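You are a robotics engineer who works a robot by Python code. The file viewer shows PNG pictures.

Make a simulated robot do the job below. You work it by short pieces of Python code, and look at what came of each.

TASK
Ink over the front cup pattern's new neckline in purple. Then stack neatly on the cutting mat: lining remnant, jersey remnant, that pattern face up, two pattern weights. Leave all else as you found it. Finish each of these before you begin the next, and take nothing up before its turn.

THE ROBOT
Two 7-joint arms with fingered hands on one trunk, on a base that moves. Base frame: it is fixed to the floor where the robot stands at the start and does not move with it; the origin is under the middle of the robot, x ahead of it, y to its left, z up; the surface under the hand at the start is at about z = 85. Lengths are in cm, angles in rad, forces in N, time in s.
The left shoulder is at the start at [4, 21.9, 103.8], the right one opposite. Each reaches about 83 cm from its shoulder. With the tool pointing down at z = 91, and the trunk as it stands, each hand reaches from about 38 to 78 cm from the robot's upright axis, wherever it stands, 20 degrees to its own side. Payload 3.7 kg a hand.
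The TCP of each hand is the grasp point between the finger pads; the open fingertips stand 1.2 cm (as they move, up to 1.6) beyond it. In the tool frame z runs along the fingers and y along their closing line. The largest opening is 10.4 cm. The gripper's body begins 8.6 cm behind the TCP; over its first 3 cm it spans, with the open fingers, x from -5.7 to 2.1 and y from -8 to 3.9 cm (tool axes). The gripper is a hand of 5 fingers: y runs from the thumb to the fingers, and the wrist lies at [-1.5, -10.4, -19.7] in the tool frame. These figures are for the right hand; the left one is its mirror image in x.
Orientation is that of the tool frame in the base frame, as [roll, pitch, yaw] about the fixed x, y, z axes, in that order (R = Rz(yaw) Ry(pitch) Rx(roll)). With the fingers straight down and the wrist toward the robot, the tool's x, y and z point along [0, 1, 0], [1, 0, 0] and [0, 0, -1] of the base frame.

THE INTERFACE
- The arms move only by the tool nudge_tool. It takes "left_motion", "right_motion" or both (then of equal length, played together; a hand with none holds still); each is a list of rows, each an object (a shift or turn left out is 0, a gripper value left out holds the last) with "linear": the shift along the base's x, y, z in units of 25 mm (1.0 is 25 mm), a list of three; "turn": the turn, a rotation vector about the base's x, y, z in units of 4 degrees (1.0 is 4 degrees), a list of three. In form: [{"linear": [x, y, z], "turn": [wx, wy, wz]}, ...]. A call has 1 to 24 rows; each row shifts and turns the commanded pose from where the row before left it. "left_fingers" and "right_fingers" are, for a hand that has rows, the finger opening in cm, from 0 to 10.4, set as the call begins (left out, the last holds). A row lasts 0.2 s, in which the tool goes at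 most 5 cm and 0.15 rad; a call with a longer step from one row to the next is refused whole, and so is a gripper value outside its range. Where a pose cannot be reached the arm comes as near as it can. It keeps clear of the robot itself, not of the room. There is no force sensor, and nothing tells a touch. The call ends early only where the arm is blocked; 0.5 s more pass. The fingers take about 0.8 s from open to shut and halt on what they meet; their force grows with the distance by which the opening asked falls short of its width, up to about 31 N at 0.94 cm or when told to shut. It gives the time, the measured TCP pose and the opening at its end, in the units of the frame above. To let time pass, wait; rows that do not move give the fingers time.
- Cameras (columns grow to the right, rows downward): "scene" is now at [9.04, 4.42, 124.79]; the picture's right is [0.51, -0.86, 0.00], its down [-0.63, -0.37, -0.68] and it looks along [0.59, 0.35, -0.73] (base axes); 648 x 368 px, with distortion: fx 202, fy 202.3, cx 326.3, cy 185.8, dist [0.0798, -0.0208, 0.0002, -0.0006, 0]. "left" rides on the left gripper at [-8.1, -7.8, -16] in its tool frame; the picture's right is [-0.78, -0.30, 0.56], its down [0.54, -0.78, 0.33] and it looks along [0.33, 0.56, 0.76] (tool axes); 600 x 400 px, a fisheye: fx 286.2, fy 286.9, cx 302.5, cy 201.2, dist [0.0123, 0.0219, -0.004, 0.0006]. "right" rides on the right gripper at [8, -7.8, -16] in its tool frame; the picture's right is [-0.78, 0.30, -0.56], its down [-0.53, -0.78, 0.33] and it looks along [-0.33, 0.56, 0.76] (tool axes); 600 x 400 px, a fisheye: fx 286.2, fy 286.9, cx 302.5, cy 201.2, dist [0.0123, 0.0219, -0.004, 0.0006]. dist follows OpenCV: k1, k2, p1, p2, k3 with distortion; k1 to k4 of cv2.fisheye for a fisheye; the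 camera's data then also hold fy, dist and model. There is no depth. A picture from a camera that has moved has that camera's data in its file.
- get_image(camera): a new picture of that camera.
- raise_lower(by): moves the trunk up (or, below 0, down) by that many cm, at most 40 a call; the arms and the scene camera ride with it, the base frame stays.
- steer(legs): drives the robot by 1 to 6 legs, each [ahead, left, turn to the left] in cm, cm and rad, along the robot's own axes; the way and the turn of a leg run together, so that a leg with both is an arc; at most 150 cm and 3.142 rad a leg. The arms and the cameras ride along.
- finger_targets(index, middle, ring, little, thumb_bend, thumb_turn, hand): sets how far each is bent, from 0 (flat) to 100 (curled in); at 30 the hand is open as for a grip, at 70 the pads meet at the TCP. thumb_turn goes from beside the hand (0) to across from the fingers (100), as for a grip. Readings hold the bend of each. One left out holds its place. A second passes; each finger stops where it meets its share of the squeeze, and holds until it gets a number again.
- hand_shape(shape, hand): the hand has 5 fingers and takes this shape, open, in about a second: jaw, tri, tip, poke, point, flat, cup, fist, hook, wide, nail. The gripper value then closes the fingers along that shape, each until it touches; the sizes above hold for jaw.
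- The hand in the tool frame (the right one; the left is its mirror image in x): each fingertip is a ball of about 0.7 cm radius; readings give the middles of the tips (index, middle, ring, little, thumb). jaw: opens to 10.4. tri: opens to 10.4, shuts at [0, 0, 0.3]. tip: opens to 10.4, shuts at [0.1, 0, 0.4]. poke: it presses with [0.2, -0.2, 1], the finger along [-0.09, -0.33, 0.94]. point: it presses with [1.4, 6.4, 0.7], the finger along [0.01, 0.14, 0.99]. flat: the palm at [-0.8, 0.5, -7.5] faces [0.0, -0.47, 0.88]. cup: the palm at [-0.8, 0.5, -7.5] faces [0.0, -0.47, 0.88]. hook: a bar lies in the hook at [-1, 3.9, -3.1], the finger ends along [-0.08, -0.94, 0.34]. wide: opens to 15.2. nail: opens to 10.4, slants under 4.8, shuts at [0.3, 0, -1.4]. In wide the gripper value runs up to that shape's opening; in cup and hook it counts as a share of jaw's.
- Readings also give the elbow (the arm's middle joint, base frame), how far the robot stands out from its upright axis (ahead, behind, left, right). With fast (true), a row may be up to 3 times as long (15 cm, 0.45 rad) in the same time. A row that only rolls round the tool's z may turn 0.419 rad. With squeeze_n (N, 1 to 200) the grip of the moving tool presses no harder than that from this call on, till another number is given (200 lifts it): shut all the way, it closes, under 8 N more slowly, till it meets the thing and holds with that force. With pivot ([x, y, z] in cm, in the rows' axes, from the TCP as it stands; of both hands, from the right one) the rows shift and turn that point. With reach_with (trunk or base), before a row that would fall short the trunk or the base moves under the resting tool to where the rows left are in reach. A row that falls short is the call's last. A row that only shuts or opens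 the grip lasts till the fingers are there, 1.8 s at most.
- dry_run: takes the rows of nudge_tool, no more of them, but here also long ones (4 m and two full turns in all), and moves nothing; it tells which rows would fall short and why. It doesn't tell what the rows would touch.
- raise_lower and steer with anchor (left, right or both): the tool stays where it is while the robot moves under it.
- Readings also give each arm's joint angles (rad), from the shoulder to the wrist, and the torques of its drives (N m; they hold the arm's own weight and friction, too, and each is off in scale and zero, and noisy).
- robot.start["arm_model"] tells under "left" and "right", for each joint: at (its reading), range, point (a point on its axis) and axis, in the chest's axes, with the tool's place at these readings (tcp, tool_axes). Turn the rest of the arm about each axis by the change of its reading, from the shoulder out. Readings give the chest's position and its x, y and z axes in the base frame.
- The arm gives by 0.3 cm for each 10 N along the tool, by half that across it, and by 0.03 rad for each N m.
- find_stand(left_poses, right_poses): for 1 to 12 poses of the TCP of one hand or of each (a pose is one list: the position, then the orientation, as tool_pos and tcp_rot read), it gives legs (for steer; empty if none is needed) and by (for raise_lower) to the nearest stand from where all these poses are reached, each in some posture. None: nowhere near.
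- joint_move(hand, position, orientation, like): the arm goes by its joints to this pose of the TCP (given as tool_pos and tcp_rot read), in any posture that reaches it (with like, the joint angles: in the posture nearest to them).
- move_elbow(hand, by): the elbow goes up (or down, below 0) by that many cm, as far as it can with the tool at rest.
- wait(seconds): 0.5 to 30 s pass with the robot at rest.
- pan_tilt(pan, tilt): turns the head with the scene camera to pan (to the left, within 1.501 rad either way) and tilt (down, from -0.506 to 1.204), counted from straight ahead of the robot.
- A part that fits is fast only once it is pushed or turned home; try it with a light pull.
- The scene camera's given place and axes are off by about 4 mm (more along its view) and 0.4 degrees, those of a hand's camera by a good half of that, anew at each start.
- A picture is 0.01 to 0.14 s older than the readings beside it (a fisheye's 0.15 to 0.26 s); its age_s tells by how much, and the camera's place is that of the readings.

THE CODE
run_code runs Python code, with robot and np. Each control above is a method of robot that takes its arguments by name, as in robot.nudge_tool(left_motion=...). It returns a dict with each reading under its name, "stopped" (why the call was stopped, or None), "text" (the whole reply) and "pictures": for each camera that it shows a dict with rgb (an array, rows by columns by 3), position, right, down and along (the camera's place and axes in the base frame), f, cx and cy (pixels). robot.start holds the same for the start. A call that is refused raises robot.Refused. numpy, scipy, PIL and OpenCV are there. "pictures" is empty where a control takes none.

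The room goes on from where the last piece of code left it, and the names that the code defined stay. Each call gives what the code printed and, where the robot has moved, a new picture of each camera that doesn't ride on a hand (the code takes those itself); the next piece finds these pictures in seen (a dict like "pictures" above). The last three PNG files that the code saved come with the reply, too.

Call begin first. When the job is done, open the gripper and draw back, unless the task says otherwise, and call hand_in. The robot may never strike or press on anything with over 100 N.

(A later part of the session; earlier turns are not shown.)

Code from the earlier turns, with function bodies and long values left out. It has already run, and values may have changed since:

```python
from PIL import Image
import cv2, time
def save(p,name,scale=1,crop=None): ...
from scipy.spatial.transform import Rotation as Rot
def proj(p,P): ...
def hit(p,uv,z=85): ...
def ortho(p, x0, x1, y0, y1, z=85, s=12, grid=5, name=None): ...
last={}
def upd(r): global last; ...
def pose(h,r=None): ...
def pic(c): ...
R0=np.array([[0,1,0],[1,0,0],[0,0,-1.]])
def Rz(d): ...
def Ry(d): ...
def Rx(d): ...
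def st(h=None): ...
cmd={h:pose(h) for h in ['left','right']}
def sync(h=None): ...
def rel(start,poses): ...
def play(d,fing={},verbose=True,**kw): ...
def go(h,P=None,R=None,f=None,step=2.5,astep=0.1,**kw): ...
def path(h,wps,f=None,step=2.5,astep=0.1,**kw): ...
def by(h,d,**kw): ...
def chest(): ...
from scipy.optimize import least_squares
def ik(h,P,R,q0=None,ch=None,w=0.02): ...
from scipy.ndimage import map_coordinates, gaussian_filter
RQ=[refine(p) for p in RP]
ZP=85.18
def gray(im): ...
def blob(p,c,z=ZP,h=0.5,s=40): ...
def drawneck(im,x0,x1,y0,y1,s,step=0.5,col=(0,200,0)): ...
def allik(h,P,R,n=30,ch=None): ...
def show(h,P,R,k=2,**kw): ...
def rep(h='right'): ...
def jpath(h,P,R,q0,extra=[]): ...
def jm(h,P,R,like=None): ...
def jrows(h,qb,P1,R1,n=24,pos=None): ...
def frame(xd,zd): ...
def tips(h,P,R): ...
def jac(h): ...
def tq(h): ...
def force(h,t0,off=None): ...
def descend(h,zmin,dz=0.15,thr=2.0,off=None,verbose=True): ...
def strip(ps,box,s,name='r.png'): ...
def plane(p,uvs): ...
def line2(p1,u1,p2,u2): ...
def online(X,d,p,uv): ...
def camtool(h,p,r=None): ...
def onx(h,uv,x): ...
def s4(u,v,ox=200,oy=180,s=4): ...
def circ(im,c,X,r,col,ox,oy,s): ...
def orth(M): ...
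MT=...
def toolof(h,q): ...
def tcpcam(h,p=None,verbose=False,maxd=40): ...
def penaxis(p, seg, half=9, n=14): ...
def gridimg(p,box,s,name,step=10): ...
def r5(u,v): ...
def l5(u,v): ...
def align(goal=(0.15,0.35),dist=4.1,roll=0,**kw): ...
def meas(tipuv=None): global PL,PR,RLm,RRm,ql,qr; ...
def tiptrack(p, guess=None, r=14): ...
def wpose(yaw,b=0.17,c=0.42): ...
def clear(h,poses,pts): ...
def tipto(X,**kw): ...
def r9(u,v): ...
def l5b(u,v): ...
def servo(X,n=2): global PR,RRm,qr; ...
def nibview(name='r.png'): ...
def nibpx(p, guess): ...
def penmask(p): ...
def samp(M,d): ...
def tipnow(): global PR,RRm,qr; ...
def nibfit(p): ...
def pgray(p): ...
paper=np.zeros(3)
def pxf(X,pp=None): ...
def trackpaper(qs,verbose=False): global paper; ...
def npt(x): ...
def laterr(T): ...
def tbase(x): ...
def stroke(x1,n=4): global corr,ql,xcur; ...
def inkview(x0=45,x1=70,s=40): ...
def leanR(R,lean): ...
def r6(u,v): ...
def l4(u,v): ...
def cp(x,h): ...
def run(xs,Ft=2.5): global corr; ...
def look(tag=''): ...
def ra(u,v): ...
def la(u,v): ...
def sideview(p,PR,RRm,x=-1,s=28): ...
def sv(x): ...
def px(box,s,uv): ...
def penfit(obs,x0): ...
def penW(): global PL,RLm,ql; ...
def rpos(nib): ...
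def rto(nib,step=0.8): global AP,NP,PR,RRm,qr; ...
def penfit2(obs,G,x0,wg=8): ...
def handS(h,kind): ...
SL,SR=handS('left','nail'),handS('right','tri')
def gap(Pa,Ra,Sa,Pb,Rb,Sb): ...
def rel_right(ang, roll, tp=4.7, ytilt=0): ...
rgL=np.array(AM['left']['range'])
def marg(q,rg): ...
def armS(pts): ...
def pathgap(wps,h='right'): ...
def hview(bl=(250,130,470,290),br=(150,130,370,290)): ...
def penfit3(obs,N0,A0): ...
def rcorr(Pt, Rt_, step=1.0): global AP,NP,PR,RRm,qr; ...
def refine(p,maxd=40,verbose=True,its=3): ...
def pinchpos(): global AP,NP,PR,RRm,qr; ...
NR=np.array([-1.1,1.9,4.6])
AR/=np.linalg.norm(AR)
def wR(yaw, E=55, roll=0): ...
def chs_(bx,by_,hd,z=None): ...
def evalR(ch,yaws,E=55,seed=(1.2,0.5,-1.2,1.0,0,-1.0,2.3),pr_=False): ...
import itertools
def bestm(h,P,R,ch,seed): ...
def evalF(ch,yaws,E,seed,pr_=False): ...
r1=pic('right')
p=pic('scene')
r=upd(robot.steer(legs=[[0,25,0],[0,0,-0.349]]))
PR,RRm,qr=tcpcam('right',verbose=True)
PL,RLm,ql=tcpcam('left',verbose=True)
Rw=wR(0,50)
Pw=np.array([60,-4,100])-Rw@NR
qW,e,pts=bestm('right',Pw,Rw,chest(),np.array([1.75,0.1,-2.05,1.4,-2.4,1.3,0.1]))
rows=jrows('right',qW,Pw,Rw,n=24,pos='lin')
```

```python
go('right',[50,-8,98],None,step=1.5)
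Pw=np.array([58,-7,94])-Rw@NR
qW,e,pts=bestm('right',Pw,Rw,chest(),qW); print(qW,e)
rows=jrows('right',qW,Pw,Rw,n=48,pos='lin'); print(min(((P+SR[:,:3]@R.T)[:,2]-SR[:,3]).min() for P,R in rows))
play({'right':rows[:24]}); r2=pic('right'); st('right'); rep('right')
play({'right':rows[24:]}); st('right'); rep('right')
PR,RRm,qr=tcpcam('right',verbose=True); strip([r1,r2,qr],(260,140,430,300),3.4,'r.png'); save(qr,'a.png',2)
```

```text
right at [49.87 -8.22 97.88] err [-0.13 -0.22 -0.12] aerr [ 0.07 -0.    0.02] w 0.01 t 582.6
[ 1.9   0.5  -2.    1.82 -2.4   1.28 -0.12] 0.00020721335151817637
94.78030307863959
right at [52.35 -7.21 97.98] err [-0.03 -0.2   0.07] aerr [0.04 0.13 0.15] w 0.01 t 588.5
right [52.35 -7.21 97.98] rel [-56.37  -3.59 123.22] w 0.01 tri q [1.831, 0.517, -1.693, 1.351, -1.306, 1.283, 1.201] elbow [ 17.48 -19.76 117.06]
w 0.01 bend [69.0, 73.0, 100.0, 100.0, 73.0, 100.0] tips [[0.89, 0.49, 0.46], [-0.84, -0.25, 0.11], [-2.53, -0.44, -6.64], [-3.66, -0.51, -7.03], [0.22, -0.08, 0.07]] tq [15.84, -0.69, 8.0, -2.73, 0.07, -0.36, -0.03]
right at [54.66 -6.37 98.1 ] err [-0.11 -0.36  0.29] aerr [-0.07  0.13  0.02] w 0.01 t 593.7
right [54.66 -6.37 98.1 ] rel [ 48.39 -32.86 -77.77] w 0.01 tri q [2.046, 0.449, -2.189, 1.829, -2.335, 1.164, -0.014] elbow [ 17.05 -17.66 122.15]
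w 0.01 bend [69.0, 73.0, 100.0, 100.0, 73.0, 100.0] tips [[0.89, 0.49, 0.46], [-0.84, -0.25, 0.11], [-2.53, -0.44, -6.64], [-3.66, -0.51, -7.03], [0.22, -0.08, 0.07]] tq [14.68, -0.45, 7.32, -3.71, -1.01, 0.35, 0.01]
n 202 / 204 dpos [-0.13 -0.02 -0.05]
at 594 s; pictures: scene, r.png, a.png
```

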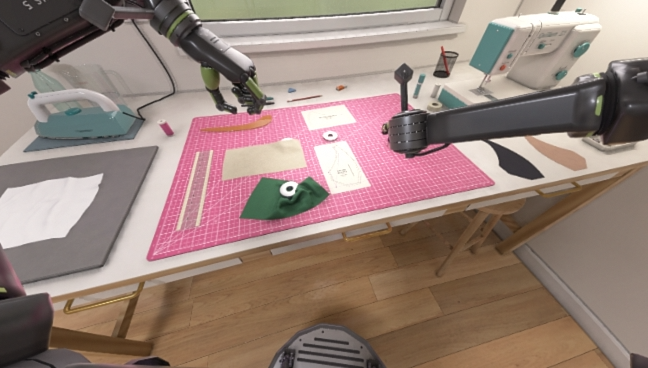

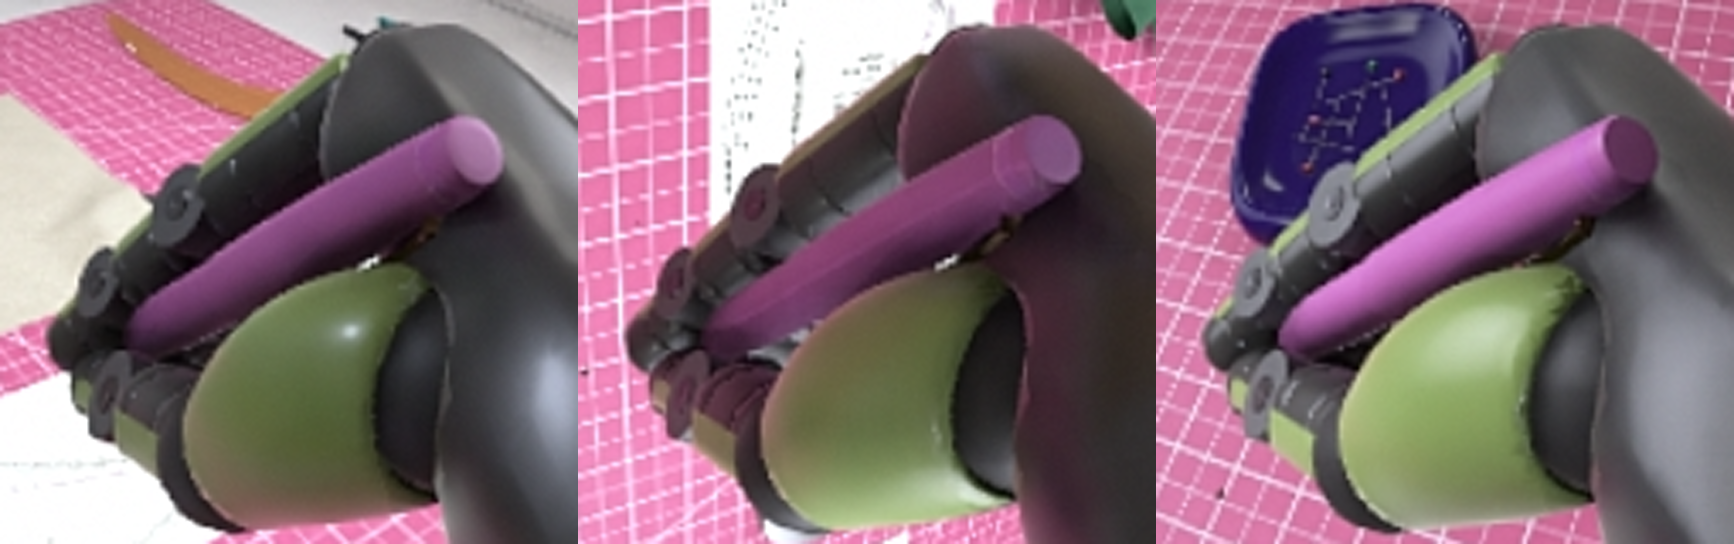

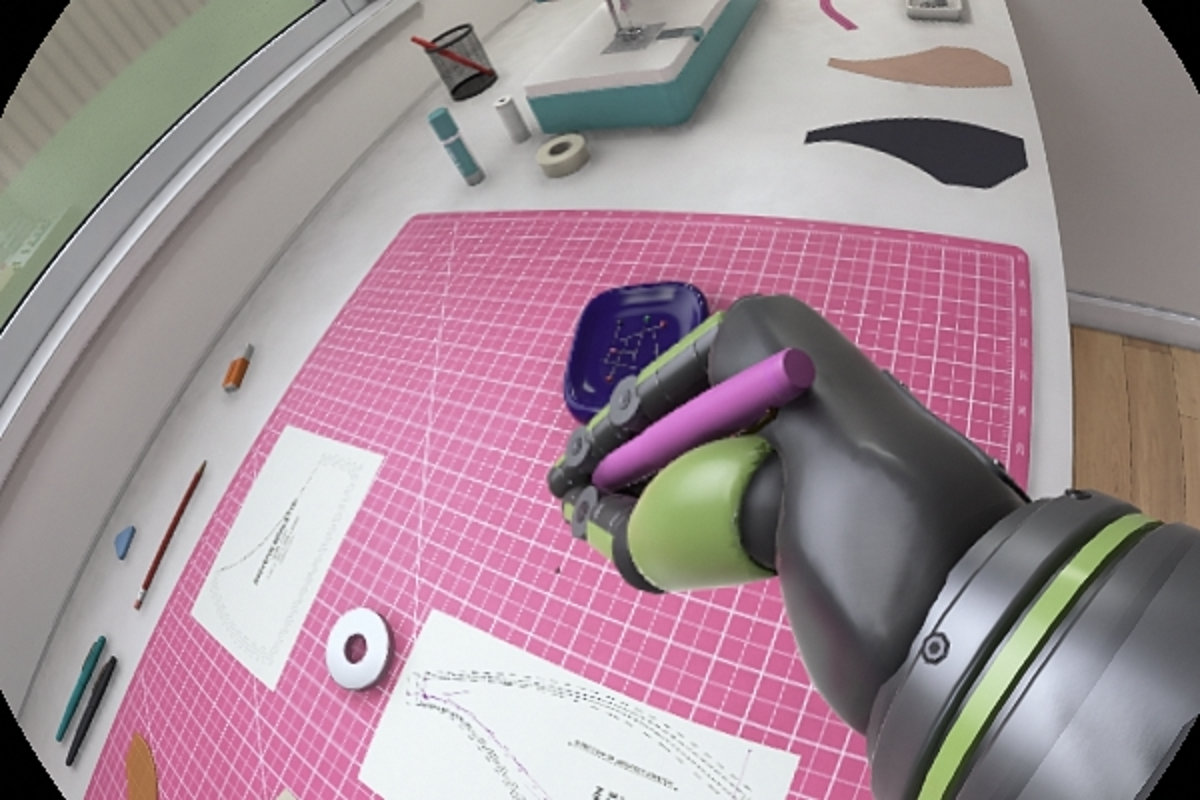

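```python
upd(robot.hand_shape(shape='poke',hand='left')); rep('left')
SP=np.array([(-0.25,0,0.35,.7),(-0.4,0.8,-1.6,.85),(-0.6,2,-4,.95),(-1.0,2.3,-8,1.3),(1,1.6,-3.3,.95),(1,-0.6,-4.1,.9),(-0.3,-2,-2.5,.9),(-0.3,-3.3,-3.5,1),(-0.2,-4.4,-5.6,1.2)]+[tuple(s) for s in SL[9:]])
def yawof(x): return float(np.interp(x,[48,60,66.5],[10,8,-5]))
XP=np.arange(66.5,47.9,-2.3); chn=chest(); q=np.array(last['right_joint angles']); RS=[]
for x in XP:
    R=wR(yawof(x),50); P=np.r_[npt(x),ZP]-R@NR; q,e,pts=ik('right',P,R,q,chn,w=0.003); RS.append(np.vstack([np.c_[P+SR[:,:3]@R.T,SR[:,3]],armS(pts)]))
def occl(C,T,S):
    d=T-C; L=np.linalg.norm(d); d/=L; t=np.clip((S[:,:3]-C)@d,2.5,L); return (np.linalg.norm(C+t[:,None]*d-S[:,:3],axis=1)-S[:,3]).min()
Hp=np.array([67.8,10.8,ZP]); out=[]; Z3,I3=np.zeros(3),np.eye(3)
for yaw,pit,rol in itertools.product(range(-130,-30,10),range(-50,31,10),range(-40,41,10)):
    R=Rz(yaw)@Ry(pit)@Rx(rol)@R0; P=Hp+[0,0,0.7]-R@SP[0,:3]; A=np.c_[P+SP[:,:3]@R.T,SP[:,3]]
    if (A[1:,2]-A[1:,3]).min()<86.0 or (A[4:,2]-A[4:,3]).min()<87.0 or (R@[0.09,-0.33,0.94])[2]>-0.6: continue
    g=min(gap(Z3,I3,A,Z3,I3,B)[0] for B in RS)
    if g<2: continue
    C=P+R@MT['left'][0]; Rc=R@MT['left'][1]; sc=[]
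    for x,B in zip(XP,RS):
        T=np.r_[npt(x),ZP]; d=T-C; L=np.linalg.norm(d); dc=Rc.T@d/L; th=np.arccos(dc[2]); uv=286*th*dc[:2]/np.linalg.norm(dc[:2])
        ok=abs(uv[0])<285 and abs(uv[1])<190 and occl(C,T,np.delete(A,[-1,-2],0))>0.3 and occl(C,T,B)>0.2
        sc.append(np.sqrt(1-(d[1]/L)**2)/L*286 if ok else 0)
    out.append((np.mean(sc),min(sc),yaw,pit,rol,g,P,R,C,np.round(sc,0)))
out.sort(key=lambda r:-(r[0]+r[1])); k=0
for o in out:
    ql_,e,pts=ik('left',o[6],o[7],None,chn,w=0.003)
    if e>0.05 or marg(ql_,rgL)<0.25: continue
    g2=min(gap(Z3,I3,armS(pts),Z3,I3,B)[0] for B in RS)
    print(o[2:5],'gap %.1f %.1f'%(o[5],g2),'cam',o[8],'px/cm',o[9],'q',ql_); k+=1
    if k>9: break
```

```text
w 0.0 bend [66.0, 90.0, 92.0, 94.0, 100.0, 94.0] tips [[-0.11, 0.63, 0.53], [0.91, -0.28, -4.1], [2.5, -0.69, -5.09], [3.69, -0.73, -5.79], [-1.15, 0.05, -3.76]] tq [14.45, -3.87, 5.59, -1.22, 0.59, -0.5, -0.05]
(-80, 10, 10) gap 2.5 6.9 cam [ 56.5   14.01 101.75] px/cm [12. 12. 13. 14. 14. 15. 15. 15. 15.] q [ 1.64  0.13 -2.    0.55 -0.96  0.96  2.32]
(-90, 10, 10) gap 2.1 7.2 cam [ 57.23  15.92 101.75] px/cm [11. 11. 12. 12. 13. 13. 14. 14. 14.] q [ 1.6   0.08 -1.93  0.39 -0.9   1.07  2.03]
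(-50, 0, -20) gap 4.8 13.5 cam [ 61.42  15.63 103.93] px/cm [11. 11. 11. 12. 12. 12. 12. 12. 12.] q [ 1.56  0.27 -1.91  0.56 -0.7   0.88  2.74]
(-80, 0, 0) gap 3.3 10.6 cam [ 58.71  17.12 102.23] px/cm [11. 11. 11. 11. 12. 12. 13. 13. 13.] q [ 1.56  0.14 -1.85  0.36 -0.78  1.06  2.13]
(-90, 0, 10) gap 2.2 10.5 cam [ 57.23  18.6  100.62] px/cm [10. 10. 10. 11. 11. 12. 12. 13. 13.] q [ 1.59  0.25 -1.86  0.63 -0.85  0.91  2.02]
(-80, -10, 10) gap 2.7 11.3 cam [55.61 19.05 99.04] px/cm [10. 10. 10. 11. 11. 12. 13. 13. 13.] q [ 1.6   0.42 -1.89  0.94 -0.87  0.6   2.24]
(-70, -10, -10) gap 4.2 14.1 cam [ 59.54  19.2  101.72] px/cm [10. 10. 10. 10. 11. 11. 12. 12. 12.] q [ 1.51  0.29 -1.77  0.54 -0.66  0.92  2.23]
(-60, -10, -20) gap 4.6 14.5 cam [ 60.85  19.27 102.3 ] px/cm [10. 10. 10. 10. 11. 11. 11. 11. 11.] q [ 1.49  0.3  -1.76  0.51 -0.6   0.91  2.38]
(-80, -10, 0) gap 3.4 13.9 cam [ 58.24  19.8  100.63] px/cm [10.  9. 10. 10. 10. 11. 12. 12. 12.] q [ 1.53  0.32 -1.78  0.63 -0.71  0.87  2.09]
(-50, -10, -30) gap 5.0 15.7 cam [ 61.9   19.97 102.34] px/cm [ 9.  9.  9. 10. 10. 10. 11. 11. 11.] q [ 1.46  0.35 -1.75  0.58 -0.52  0.84  2.52]
at 595 s; pictures: scene
```

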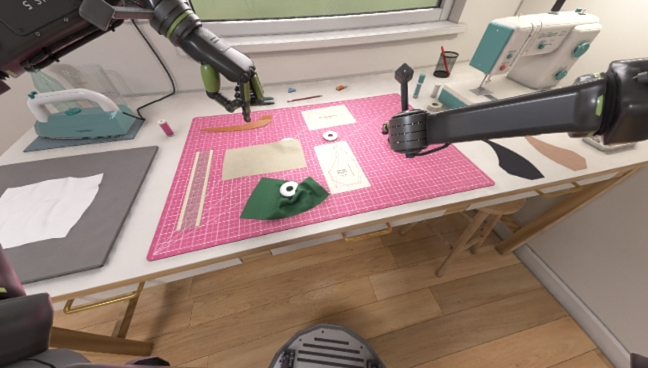

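```python
RLk=Rz(-60)@Rx(-15)@R0
upd(robot.wait(seconds=0.5)); rep('left'); tipL=np.array(last['left_fingertips'][0])
Pk=Hp+[0,0,0.7]-RLk@tipL; print(ik('left',Pk,RLk,w=0.003)[:2])
path('left',[(Pk+[-3,3,12],RLk),(Pk+[0,0,2.0],RLk)],step=2); st('left'); rep('left')
PL,RLm,ql=tcpcam('left',verbose=True); print(tips('left',PL,RLm)[0]); trackpaper([ql],verbose=False); print(paper*[1,1,57.3])
save(ql,'l.png',2); im=ortho(ql,44,71,-2,14,z=ZP,s=40,grid=2); Image.fromarray(im).save('o1.png')
```

```text
w 0.0 bend [71.0, 93.0, 95.0, 96.0, 100.0, 100.0] tips [[-0.21, 0.07, 0.33], [0.94, -0.34, -4.75], [2.51, -0.7, -5.44], [3.75, -0.74, -6.18], [-0.72, -0.31, -4.09]] tq [14.25, -4.37, 5.7, -1.05, 0.63, -0.49, -0.04]
(array([ 1.53,  0.16, -1.84,  0.33, -0.72,  1.04,  2.49]), np.float64(0.00047060056756058723))
left at [67.98 10.8  88.25] err [-0.03 -0.2   0.11] aerr [-0.24  0.01  0.02] w 0.0 t 599.8
left [67.98 10.8  88.25] rel [-13.82   7.74 -59.64] w 0.0 poke q [1.576, 0.173, -1.862, 0.374, -0.712, 1.045, 2.529] elbow [ 42.33  36.44 109.53]
w 0.0 bend [71.0, 93.0, 95.0, 96.0, 100.0, 100.0] tips [[-0.21, 0.07, 0.33], [0.94, -0.34, -4.75], [2.51, -0.7, -5.44], [3.75, -0.74, -6.18], [-0.56, -0.29, -4.15]] tq [20.57, -0.24, 2.36, -0.82, 0.48, -0.6, 0.0]
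n 417 / 426 dpos [ 0.1  -0.18 -0.06]
[68.05 10.43 87.9 ]
[-0.07 -0.03  0.36]
at 600 s; pictures: scene, l.png, o1.png
```

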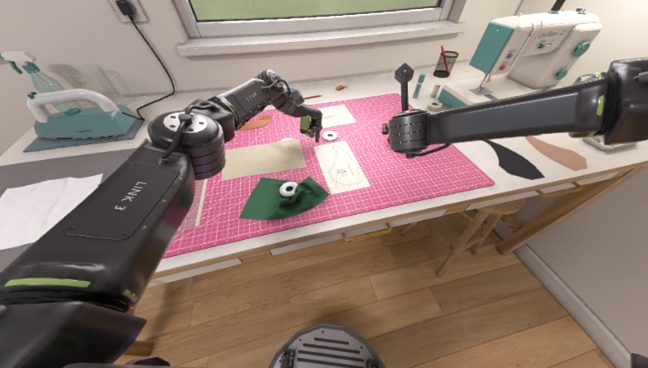

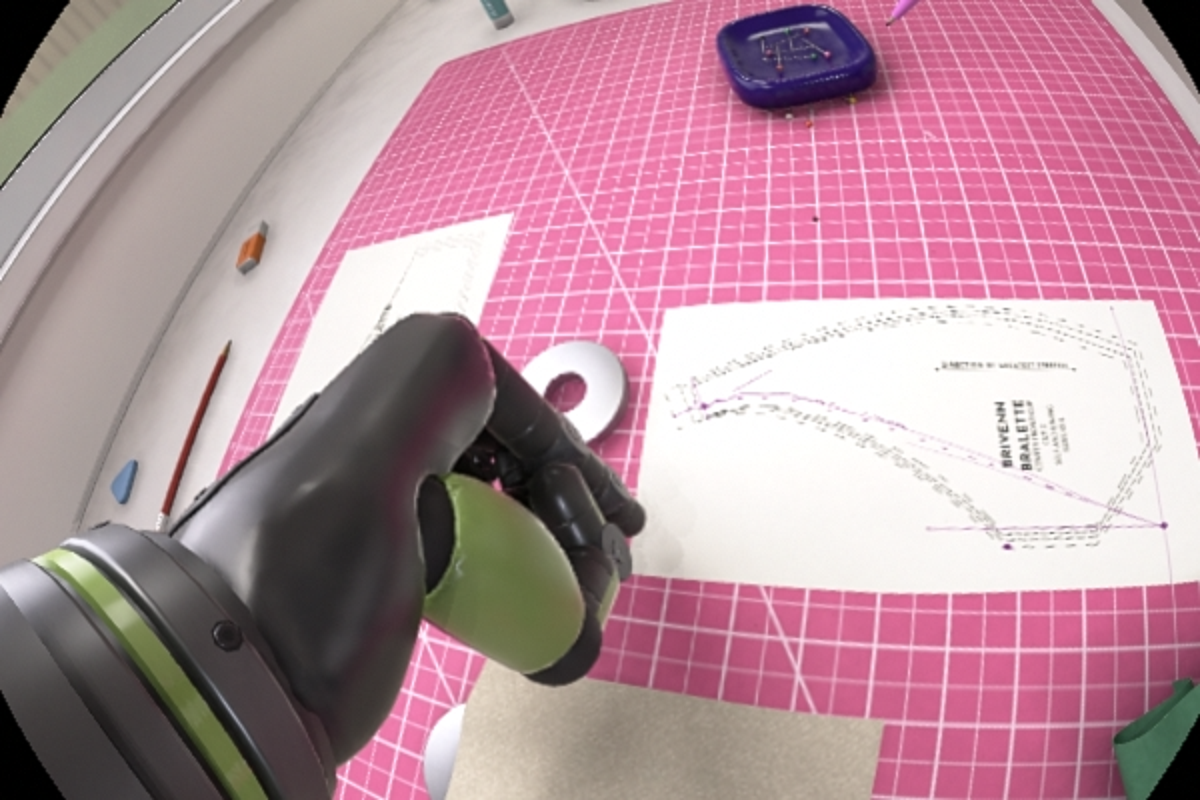

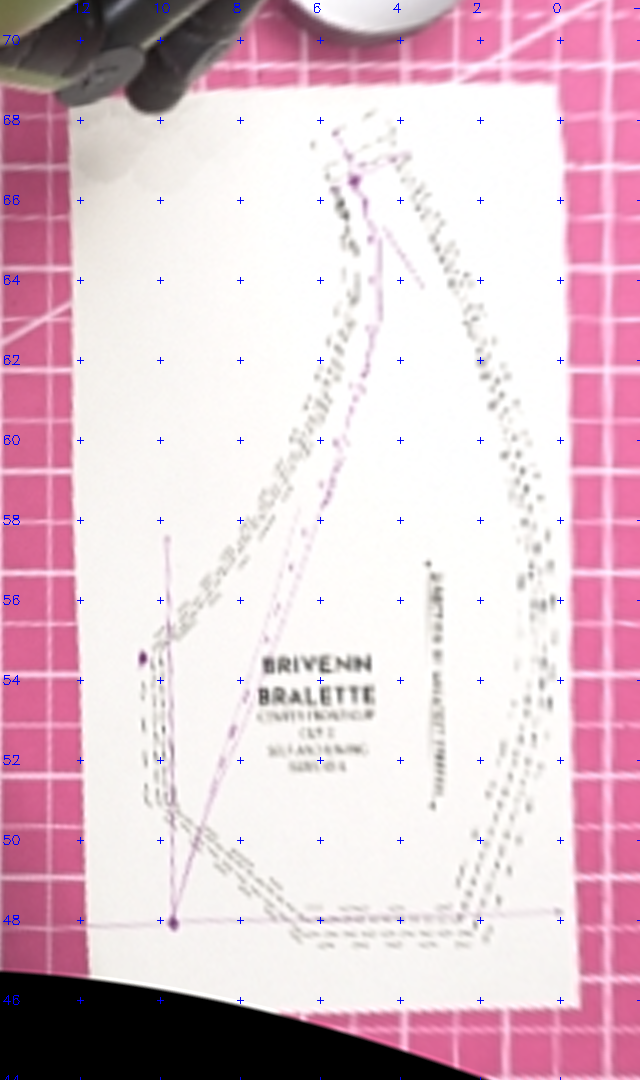

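```python
by('left',[-0.4,0.2,-1.5],step=0.8)
descend('left',85.7,dz=0.12,thr=4.0); rep('left')
PL,RLm,ql=tcpcam('left',verbose=True); print(tips('left',PL,RLm)[0]); trackpaper([ql],verbose=True); print(paper*[1,1,57.3])
def drawneck2(im,x0,x1,y0,y1,s,step=1.0,col=(0,200,0)):
    for x in np.arange(48.02,66.6,step):
        X=npt(x); cv2.circle(im,(int((y1-X[1])*s),int((x1-X[0])*s)),2,col,-1)
    return im
a=ortho(ql,46,69,2,12,z=ZP,s=50,grid=0); b=drawneck2(a.copy(),46,69,2,12,50)
c=np.mean([ortho(q_,46,69,2,12,z=ZP,s=50,grid=0) for q_ in RQ[:1]],0).astype(np.uint8)
Image.fromarray(np.hstack([a,b,c])).save('o1.png'); print(len(RQ))
```

```text
left at [67.74 11.21 86.67] err [0.12 0.   0.03] aerr [-0.14  0.07  0.05] w 0.0 t 601.2
cmd z 86.40 read 86.49 F [ 0.39 -0.23 -0.21]
cmd z 86.28 read 86.31 F [ 0.26 -0.11  0.12]
cmd z 86.16 read 86.30 F [ 0.36 -0.04  0.73]
cmd z 86.04 read 86.30 F [ 1.34 -1.11  2.35]
cmd z 85.92 read 86.32 F [ 1.64 -0.58  5.38]
w 0.0 bend [71.0, 93.0, 95.0, 96.0, 100.0, 100.0] tips [[-0.21, 0.07, 0.33], [0.94, -0.34, -4.75], [2.51, -0.7, -5.44], [3.75, -0.74, -6.18], [-0.56, -0.29, -4.15]] tq [16.48, -1.3, 1.82, -0.28, 0.02, 0.05, -0.12]
n 416 / 423 dpos [ 0.14 -0.08 -0.11]
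[67.71 10.81 85.92]
10 [[54.8  10.2  -0.16 -0.06  0.01 -0.  ]
 [50.9   9.7  -0.16 -0.09  0.02 -0.01]
 [47.9   2.4  -0.09 -0.12  0.   -0.  ]
 [53.9   6.1  -0.13 -0.07  0.01 -0.01]
 [52.4   6.1  -0.12 -0.08  0.   -0.  ]
 [56.5   3.3  -0.1  -0.06 -0.    0.01]
 [51.2   3.3  -0.09 -0.1  -0.01  0.01]
 [66.8   4.9  -0.12  0.02  0.01 -0.  ]
 [46.2   0.1  -0.05 -0.13 -0.03 -0.  ]
 [68.6   0.6  -0.04  0.   -0.04  0.03]]
[-0.12 -0.05  0.43]
6
at 604 s; pictures: scene, o1.png
```

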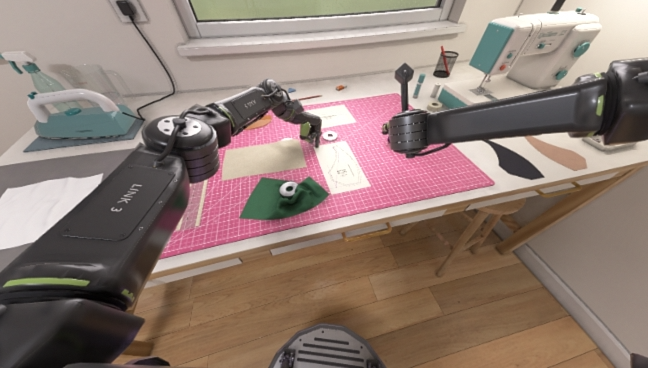

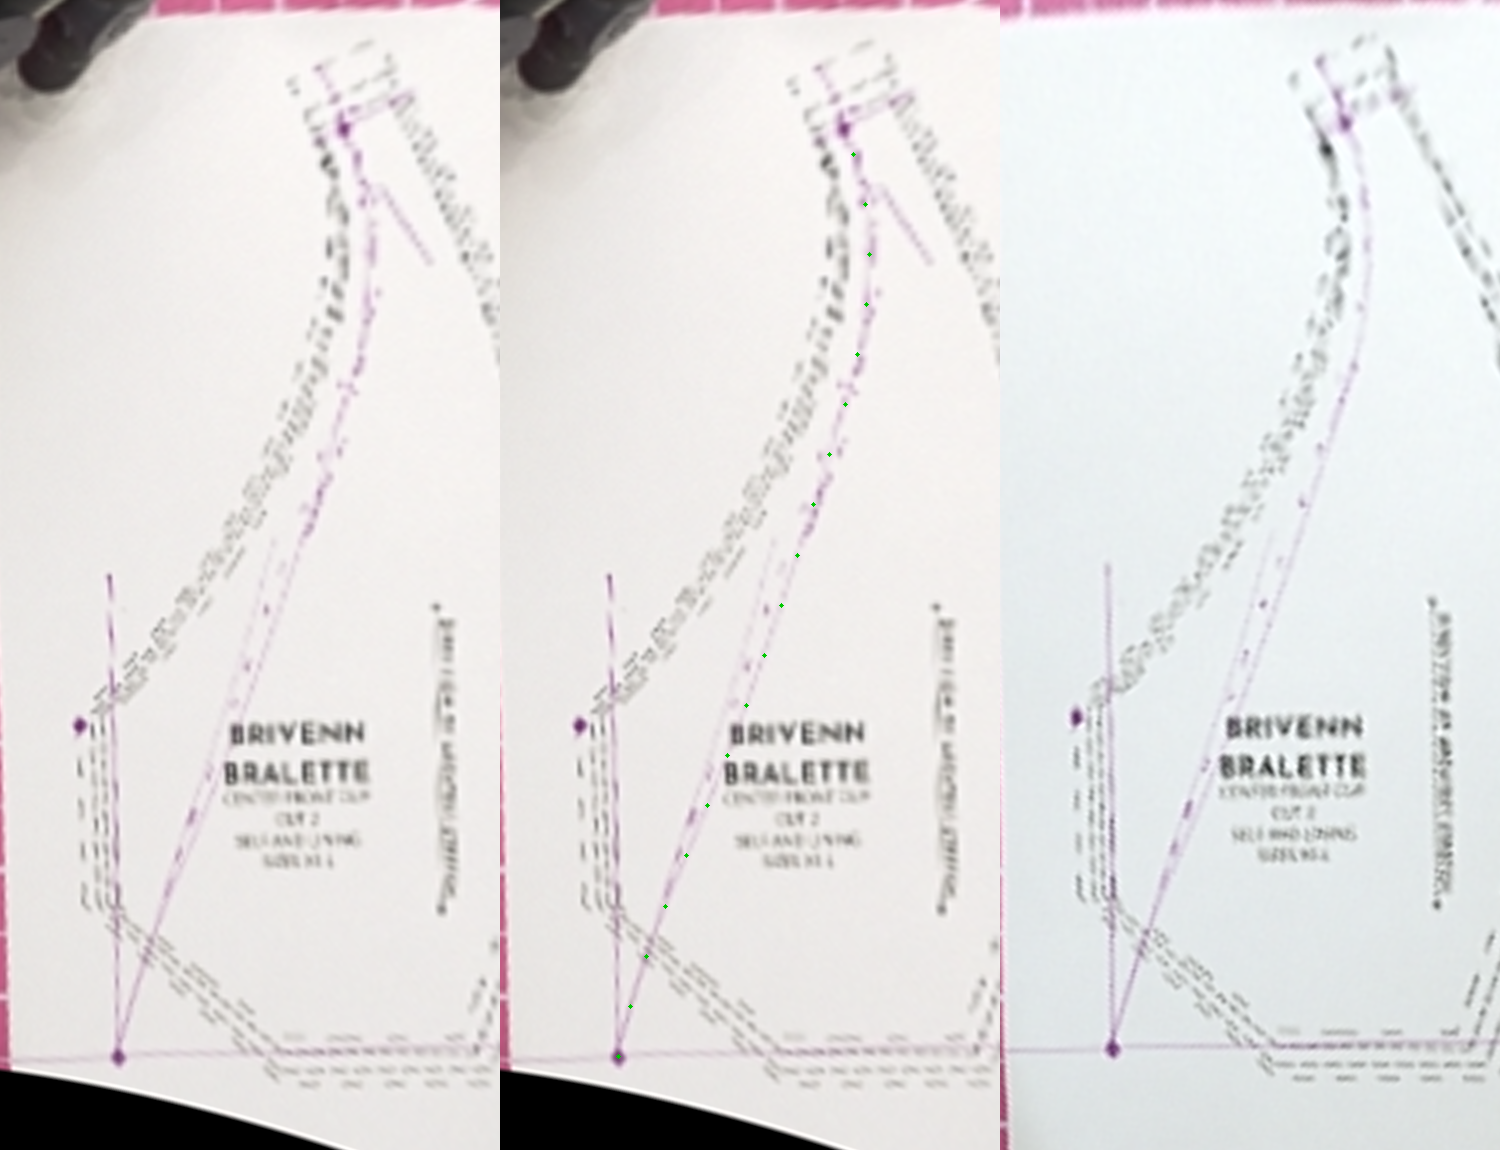

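```python
def wp_(x,h,E=50):
    R=wR(yawof(x),E); return (np.r_[npt(x),ZP+h]-R@NR,R)
SL=SP
path('right',[(wp_(66.5,8)[0]+[-4,-5,0],wp_(66.5,0)[1]),wp_(66.5,4),wp_(66.5,1.5)],step=1.2); st('right')
reh=[]
for x in (66.5,64.5,62,59,56,53,50.5,48):
    if x<66.5: path('right',[wp_(xx,1.5) for xx in np.linspace(xprev,x,5)[1:]],verbose=False)
    xprev=x
    PR,RRm,qr=tcpcam('right'); ql=refine(pic('left'),verbose=False); Pc,Rc=cmd['right']
    reh.append((x,PR,RRm,ql,qr,tq('right'),Pc,Rc,np.array(last['right_joint angles']))); print(x,'nib err',PR+RRm@NR-Pc-Rc@NR,'read err',pose('right')[0]-Pc,'q',last['right_joint angles'],'tq',tq('right'))
ims=[]
for x,PR_,RR_,q_,*_ in reh:
    uv=proj(q_,(PR_+RR_@NR)[None])[0]; b=(int(uv[0])-20,int(uv[1])-25,int(uv[0])+20,int(uv[1])+15); im=gridimg(q_,b,10,None); circ(im,q_,PR_+RR_@NR,0.05,(0,255,255),b[0],b[1],10); ims.append(im); print(x,b)
Image.fromarray(np.vstack([np.hstack(ims[:4]),np.hstack(ims[4:])])).save('r.png'); strip([reh[0][3],reh[-1][3]],(0,0,600,400),1.5,'a.png')
```

```text
right at [62.91  5.46 90.64] err [-0.17 -0.34  0.15] aerr [-0.   -0.04  0.04] w 0.01 t 608.2
right [62.91  5.46 90.64] rel [ 49.47 -30.48 -73.18] w 0.01 tri q [1.765, 0.07, -2.103, 1.407, -2.391, 1.129, -0.03] elbow [ 25.75  -8.37 115.15]
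66.5 nib err [-0.19  0.05  0.15] read err [-0.17 -0.34  0.15] q [1.765, 0.07, -2.103, 1.407, -2.391, 1.129, -0.03] tq [16.6   0.61  6.74 -3.11 -1.12  0.17  0.03]
64.5 nib err [-0.08  0.13  0.03] read err [-0.03 -0.24  0.25] q [1.777, 0.073, -2.098, 1.473, -2.375, 1.23, 0.033] tq [16.82  0.    6.96 -3.67 -0.99  0.26 -0.06]
62 nib err [-0.08  0.14  0.08] read err [-0.17 -0.38  0.34] q [1.784, 0.054, -2.086, 1.548, -2.353, 1.374, 0.131] tq [16.07 -0.04  6.8  -3.33 -0.95  0.36 -0.07]
59 nib err [-0.18  0.05  0.09] read err [-0.23 -0.38  0.22] q [1.787, 0.024, -2.065, 1.625, -2.307, 1.515, 0.225] tq [15.31  0.89  6.65 -2.54 -1.08  0.57  0.02]
56 nib err [ 0.12 -0.06  0.03] read err [-0.21 -0.27  0.2 ] q [1.796, 0.026, -2.054, 1.733, -2.299, 1.597, 0.298] tq [14.91  0.96  6.74 -2.63 -0.89  0.57 -0.03]
53 nib err [-0.16 -0.02  0.05] read err [-0.3  -0.32  0.25] q [1.799, 0.019, -2.035, 1.833, -2.278, 1.681, 0.379] tq [14.27  0.19  7.01 -2.53 -0.8   0.63 -0.07]
50.5 nib err [-0.13 -0.05  0.08] read err [-0.23 -0.34  0.27] q [1.798, 0.002, -2.019, 1.906, -2.255, 1.752, 0.443] tq [12.92  0.22  6.78 -2.48 -0.81  0.61 -0.06]
48 nib err [-0.05  0.07 -0.02] read err [-0.13 -0.37  0.24] q [1.791, -0.017, -2.004, 1.977, -2.227, 1.826, 0.513] tq [12.46  0.12  6.72 -2.03 -0.69  0.72 -0.02]
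66.5 (321, 150, 361, 190)
64.5 (347, 146, 387, 186)
62 (382, 148, 422, 188)
59 (427, 157, 467, 197)
56 (467, 171, 507, 211)
53 (515, 187, 555, 227)
50.5 (551, 202, 591, 242)
48 (584, 215, 624, 255)
Traceback (most recent call last):
  File "code151", line 14, in <module>
    Image.fromarray(np.vstack([np.hstack(ims[:4]),np.hstack(ims[4:])])).save('r.png'); strip([reh[0][3],reh[-1][3]],(0,0,600,400),1.5,'a.png')
                    ~~~~~~~~~^^^^^^^^^^^^^^^^^^^^^^^^^^^^^^^^^^^^^^^^^
ValueError: all the input array dimensions except for the concatenation axis must match exactly, but along dimension 1, the array at index 0 has size 1600 and the array at index 1 has size 1360
at 617 s; pictures: scene
```

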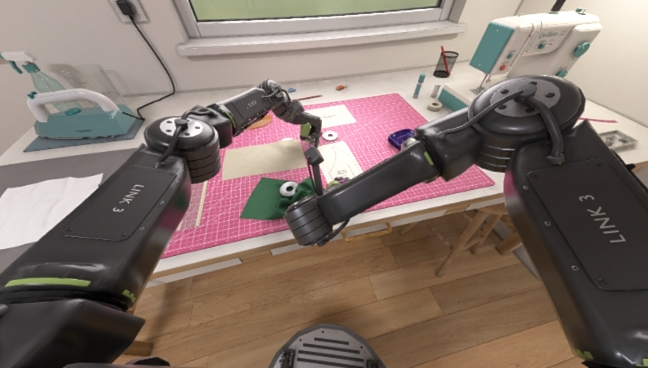

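```python
def crop(p,b,s):
    im=cv2.copyMakeBorder(p['rgb'],60,60,60,60,cv2.BORDER_CONSTANT)[b[1]+60:b[3]+60,b[0]+60:b[2]+60]
    return cv2.resize(im,None,fx=s,fy=s,interpolation=cv2.INTER_CUBIC)
ims=[];boxes=[]
for x,PR_,RR_,q_,*_ in reh:
    uv=proj(q_,(PR_+RR_@NR)[None])[0]; b=(int(uv[0])-15,int(uv[1])-25,int(uv[0])+25,int(uv[1])+15); im=crop(q_,b,10); circ(im,q_,PR_+RR_@NR,0.05,(0,255,255),b[0],b[1],10); ims.append(im); boxes.append(b)
Image.fromarray(np.vstack([np.hstack(ims[:4]),np.hstack(ims[4:])])).save('r.png'); strip([reh[0][3],reh[-2][3]],(0,0,600,400),1.5,'a.png');strip([reh[0][4],reh[-1][4]],(0,0,600,400),1.5,'b.png')
```

```text
at 617 s; pictures: r.png, a.png, b.png
```

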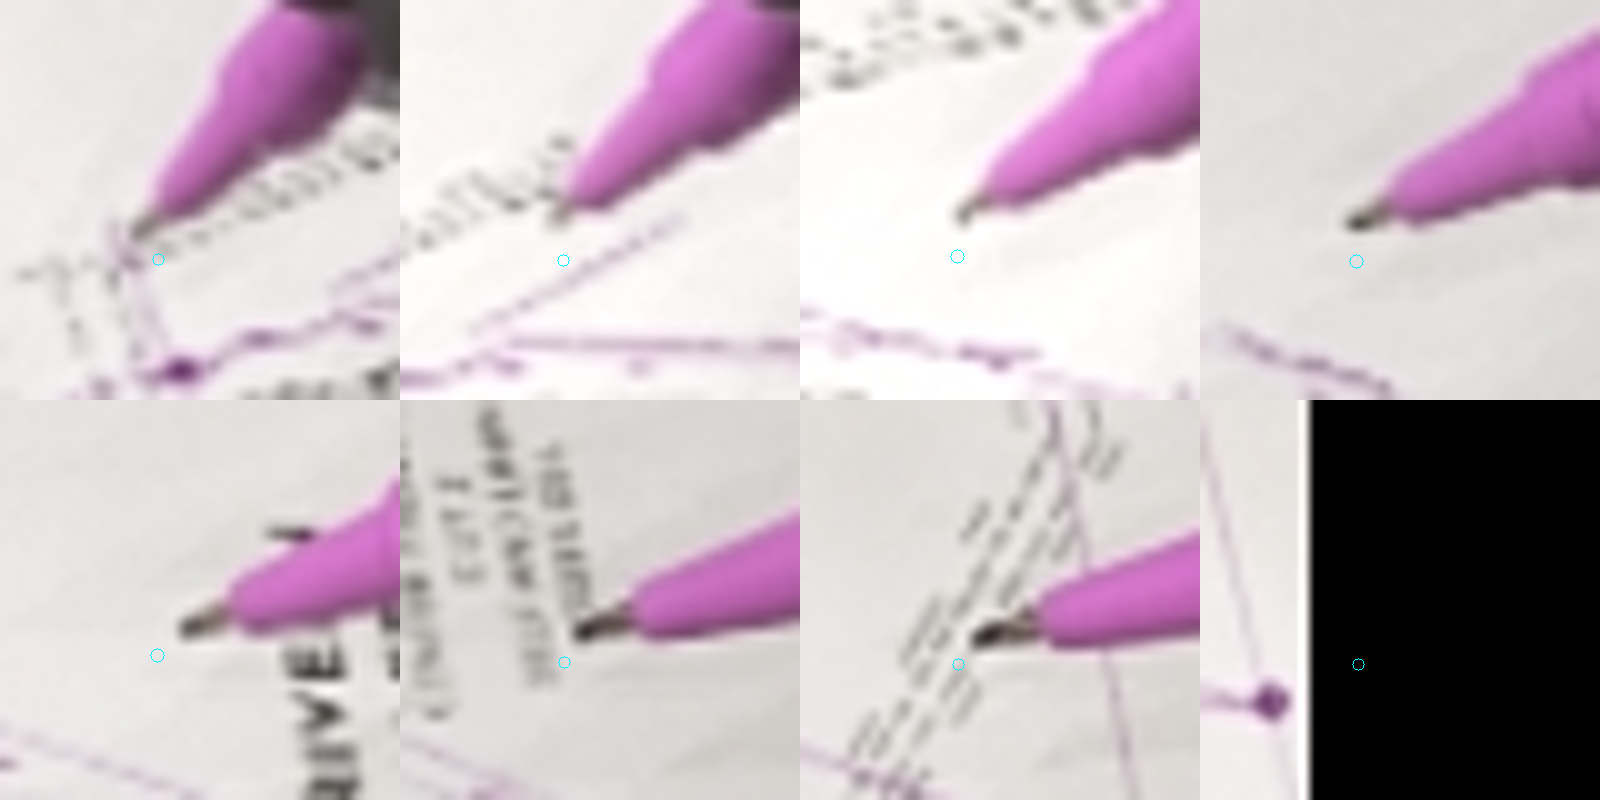

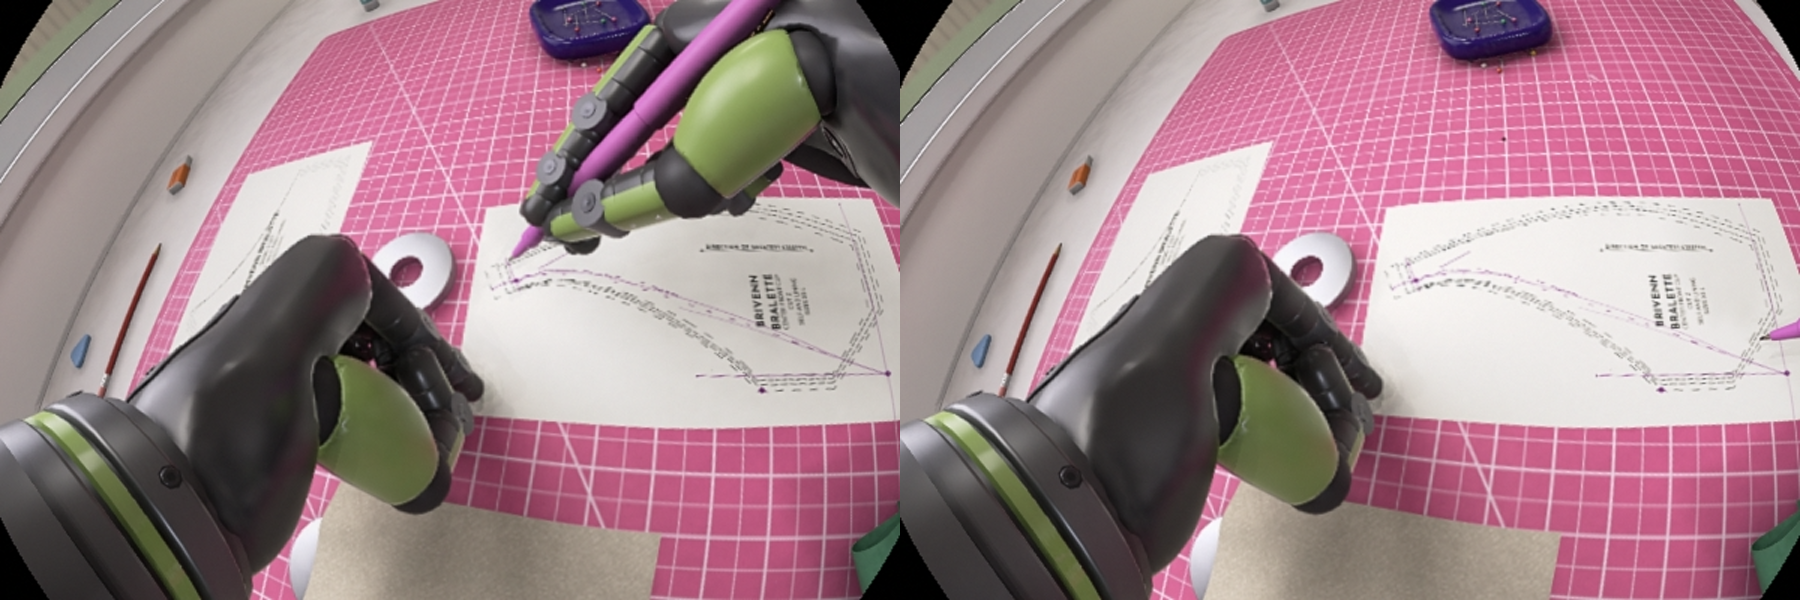

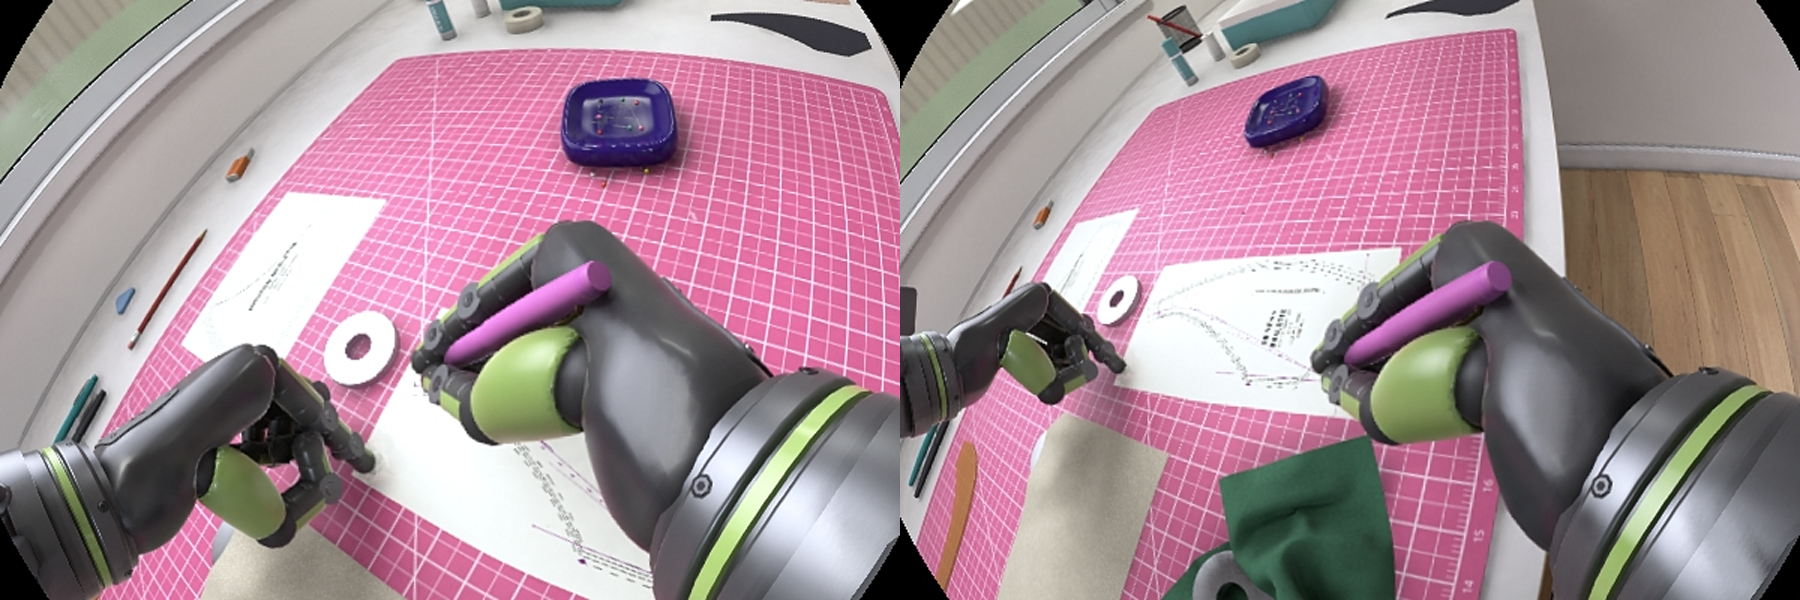

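```python
picks=[(130,240),(151,226),(155,221),(147,226),(178,232),(173,237),(172,240)]
s=least_squares(lambda n:np.concatenate([proj(r_[3],(r_[1]+r_[2]@n)[None])[0]-px(b,10,u) for r_,b,u in zip(reh,boxes,picks)]),NR); print(s.x,s.fun.round(1)); NR=s.x
AR=np.array([2.51,-1.06,-10.73])-NR; print(np.linalg.norm(AR)); AR/=np.linalg.norm(AR)
def conefit(q,N,a):
    im=q['rgb'].astype(float); pu=np.minimum(im[...,0],im[...,2])-im[...,1]
    U=lambda t:proj(q,N+np.outer(t,a)); u0,u1=U(np.array([0,1.5])); sc=np.linalg.norm(u1-u0)/1.5; d=(u1-u0)/np.linalg.norm(u1-u0); nn_=np.array([-d[1],d[0]])
    ts=np.arange(0.9,1.71,0.2); ns=np.arange(-13,13.01,0.25); cs=[]
    for t,u in zip(ts,U(ts)):
        X=u+np.outer(ns,nn_)
        if X[:,0].max()>599: continue
        v=map_coordinates(pu,[X[:,1],X[:,0]],order=1); k=v>0.45*min(v.max(),60)
        if v.max()<25: continue
        from scipy.ndimage import label
        lb,n=label(k); j=np.argmax([(lb==i+1).sum() for i in range(n)])+1; cs.append((t,ns[lb==j].mean()))
    if len(cs)<2: return None
    cs=np.array(cs); n0=np.median(cs[:,1])
    ta=np.arange(1.2,-0.8,-0.01); X=U(ta)+n0*nn_; v=map_coordinates(pu,[X[:,1],X[:,0]],order=1); i=np.argmax(v<0.5*np.median(v[:40]))
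    return u0,d,nn_,sc,ta[i],n0
for r_ in reh[:7]:
    o=conefit(r_[3],r_[1]+r_[2]@NR,r_[2]@AR); print(r_[0],np.round(o[3:],2), 'nib-cmd',r_[1]+r_[2]@NR-np.r_[npt(r_[0]),ZP+1.5])
```

```text
[-0.77  1.86  4.42] [ 1.  -0.9 -0.3  0.6 -0.8  0.5  0.7  0.5 -1.6 -0.5  0.5 -0.2  0.6  0. ]
15.772567354248777
66.5 [ 9.84  0.37 -0.62] nib-cmd [-0.14  0.06  0.52]
64.5 [10.33  0.44 -1.12] nib-cmd [-0.03  0.14  0.4 ]
62 [11.15  0.53 -0.75] nib-cmd [-0.04  0.14  0.45]
59 [12.32  0.4  -1.12] nib-cmd [-0.14  0.05  0.46]
56 [13.39  0.56  0.75] nib-cmd [ 0.17 -0.07  0.4 ]
53 [14.46  0.43 -0.5 ] nib-cmd [-0.11 -0.02  0.43]
50.5 [14.87  0.46 -0.5 ] nib-cmd [-0.08 -0.05  0.45]
at 617 s; pictures: none, as the robot has not moved
```

```python
RXs=np.array([r_[0] for r_ in reh]); TB=[np.polyfit(RXs[1:],np.array([r_[5] for r_ in reh])[1:,j],2 if j in(0,4,5) else 1) for j in range(7)]
corr=np.array([0.12,-0.06,-0.08])
def wc(x,h): P,R=wp_(x,h); return (P+corr,R)
def nibmeas():
    global PR,RRm,qr,ql
    PR,RRm,qr=tcpcam('right'); ql=refine(pic('left'),verbose=False); N=PR+RRm@NR; a=RRm@AR
    o=conefit(ql,N,a)
    if o is None: return N,None,None
    u0,d,nn_,sc,t,n0=o; uv=u0+d*sc*(t-0.45)+nn_*(n0+0.55)
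    return N,hit(ql,uv,ZP),np.array([t-0.45,(n0+0.55)/sc])
def nview(name='r.png',half=30,s=12):
    N=PR+RRm@NR; uv=proj(ql,N[None])[0]; b=(int(uv[0])-half-15,int(uv[1])-half,int(uv[0])+half+15,int(uv[1])+half-5); im=crop(ql,b,s); circ(im,ql,N,0.04,(0,255,255),b[0],b[1],s); Image.fromarray(im).save(name)
path('right',[wc(x,2.0) for x in np.arange(48,66.9,1.0)]+[wc(66.9,1.5),wc(66.54,1.0)],verbose=False)
go('right',*wc(66.54,0.4)); N,Hn,dd=nibmeas(); trackpaper([ql]); print(N,N-np.r_[npt(66.54),ZP],dd,paper*[1,1,57.3]); rep('right'); nview()
```

```text
right at [63.01  5.5  89.2 ] err [-0.24 -0.26  0.2 ] aerr [-0.23 -0.14  0.19] w 0.01 t 622.6
[66.37  5.05 85.54] [-0.18  0.07  0.36] [-0.11  0.01] [ 0.02 -0.08 -0.23]
w 0.01 bend [69.0, 73.0, 100.0, 100.0, 73.0, 100.0] tips [[0.89, 0.49, 0.46], [-0.92, -0.29, 0.03], [-2.53, -0.44, -6.64], [-3.66, -0.51, -7.03], [0.22, -0.08, 0.07]] tq [16.96, 0.5, 6.75, -2.85, -1.09, 0.26, 0.03]
at 623 s; pictures: scene, r.png
```

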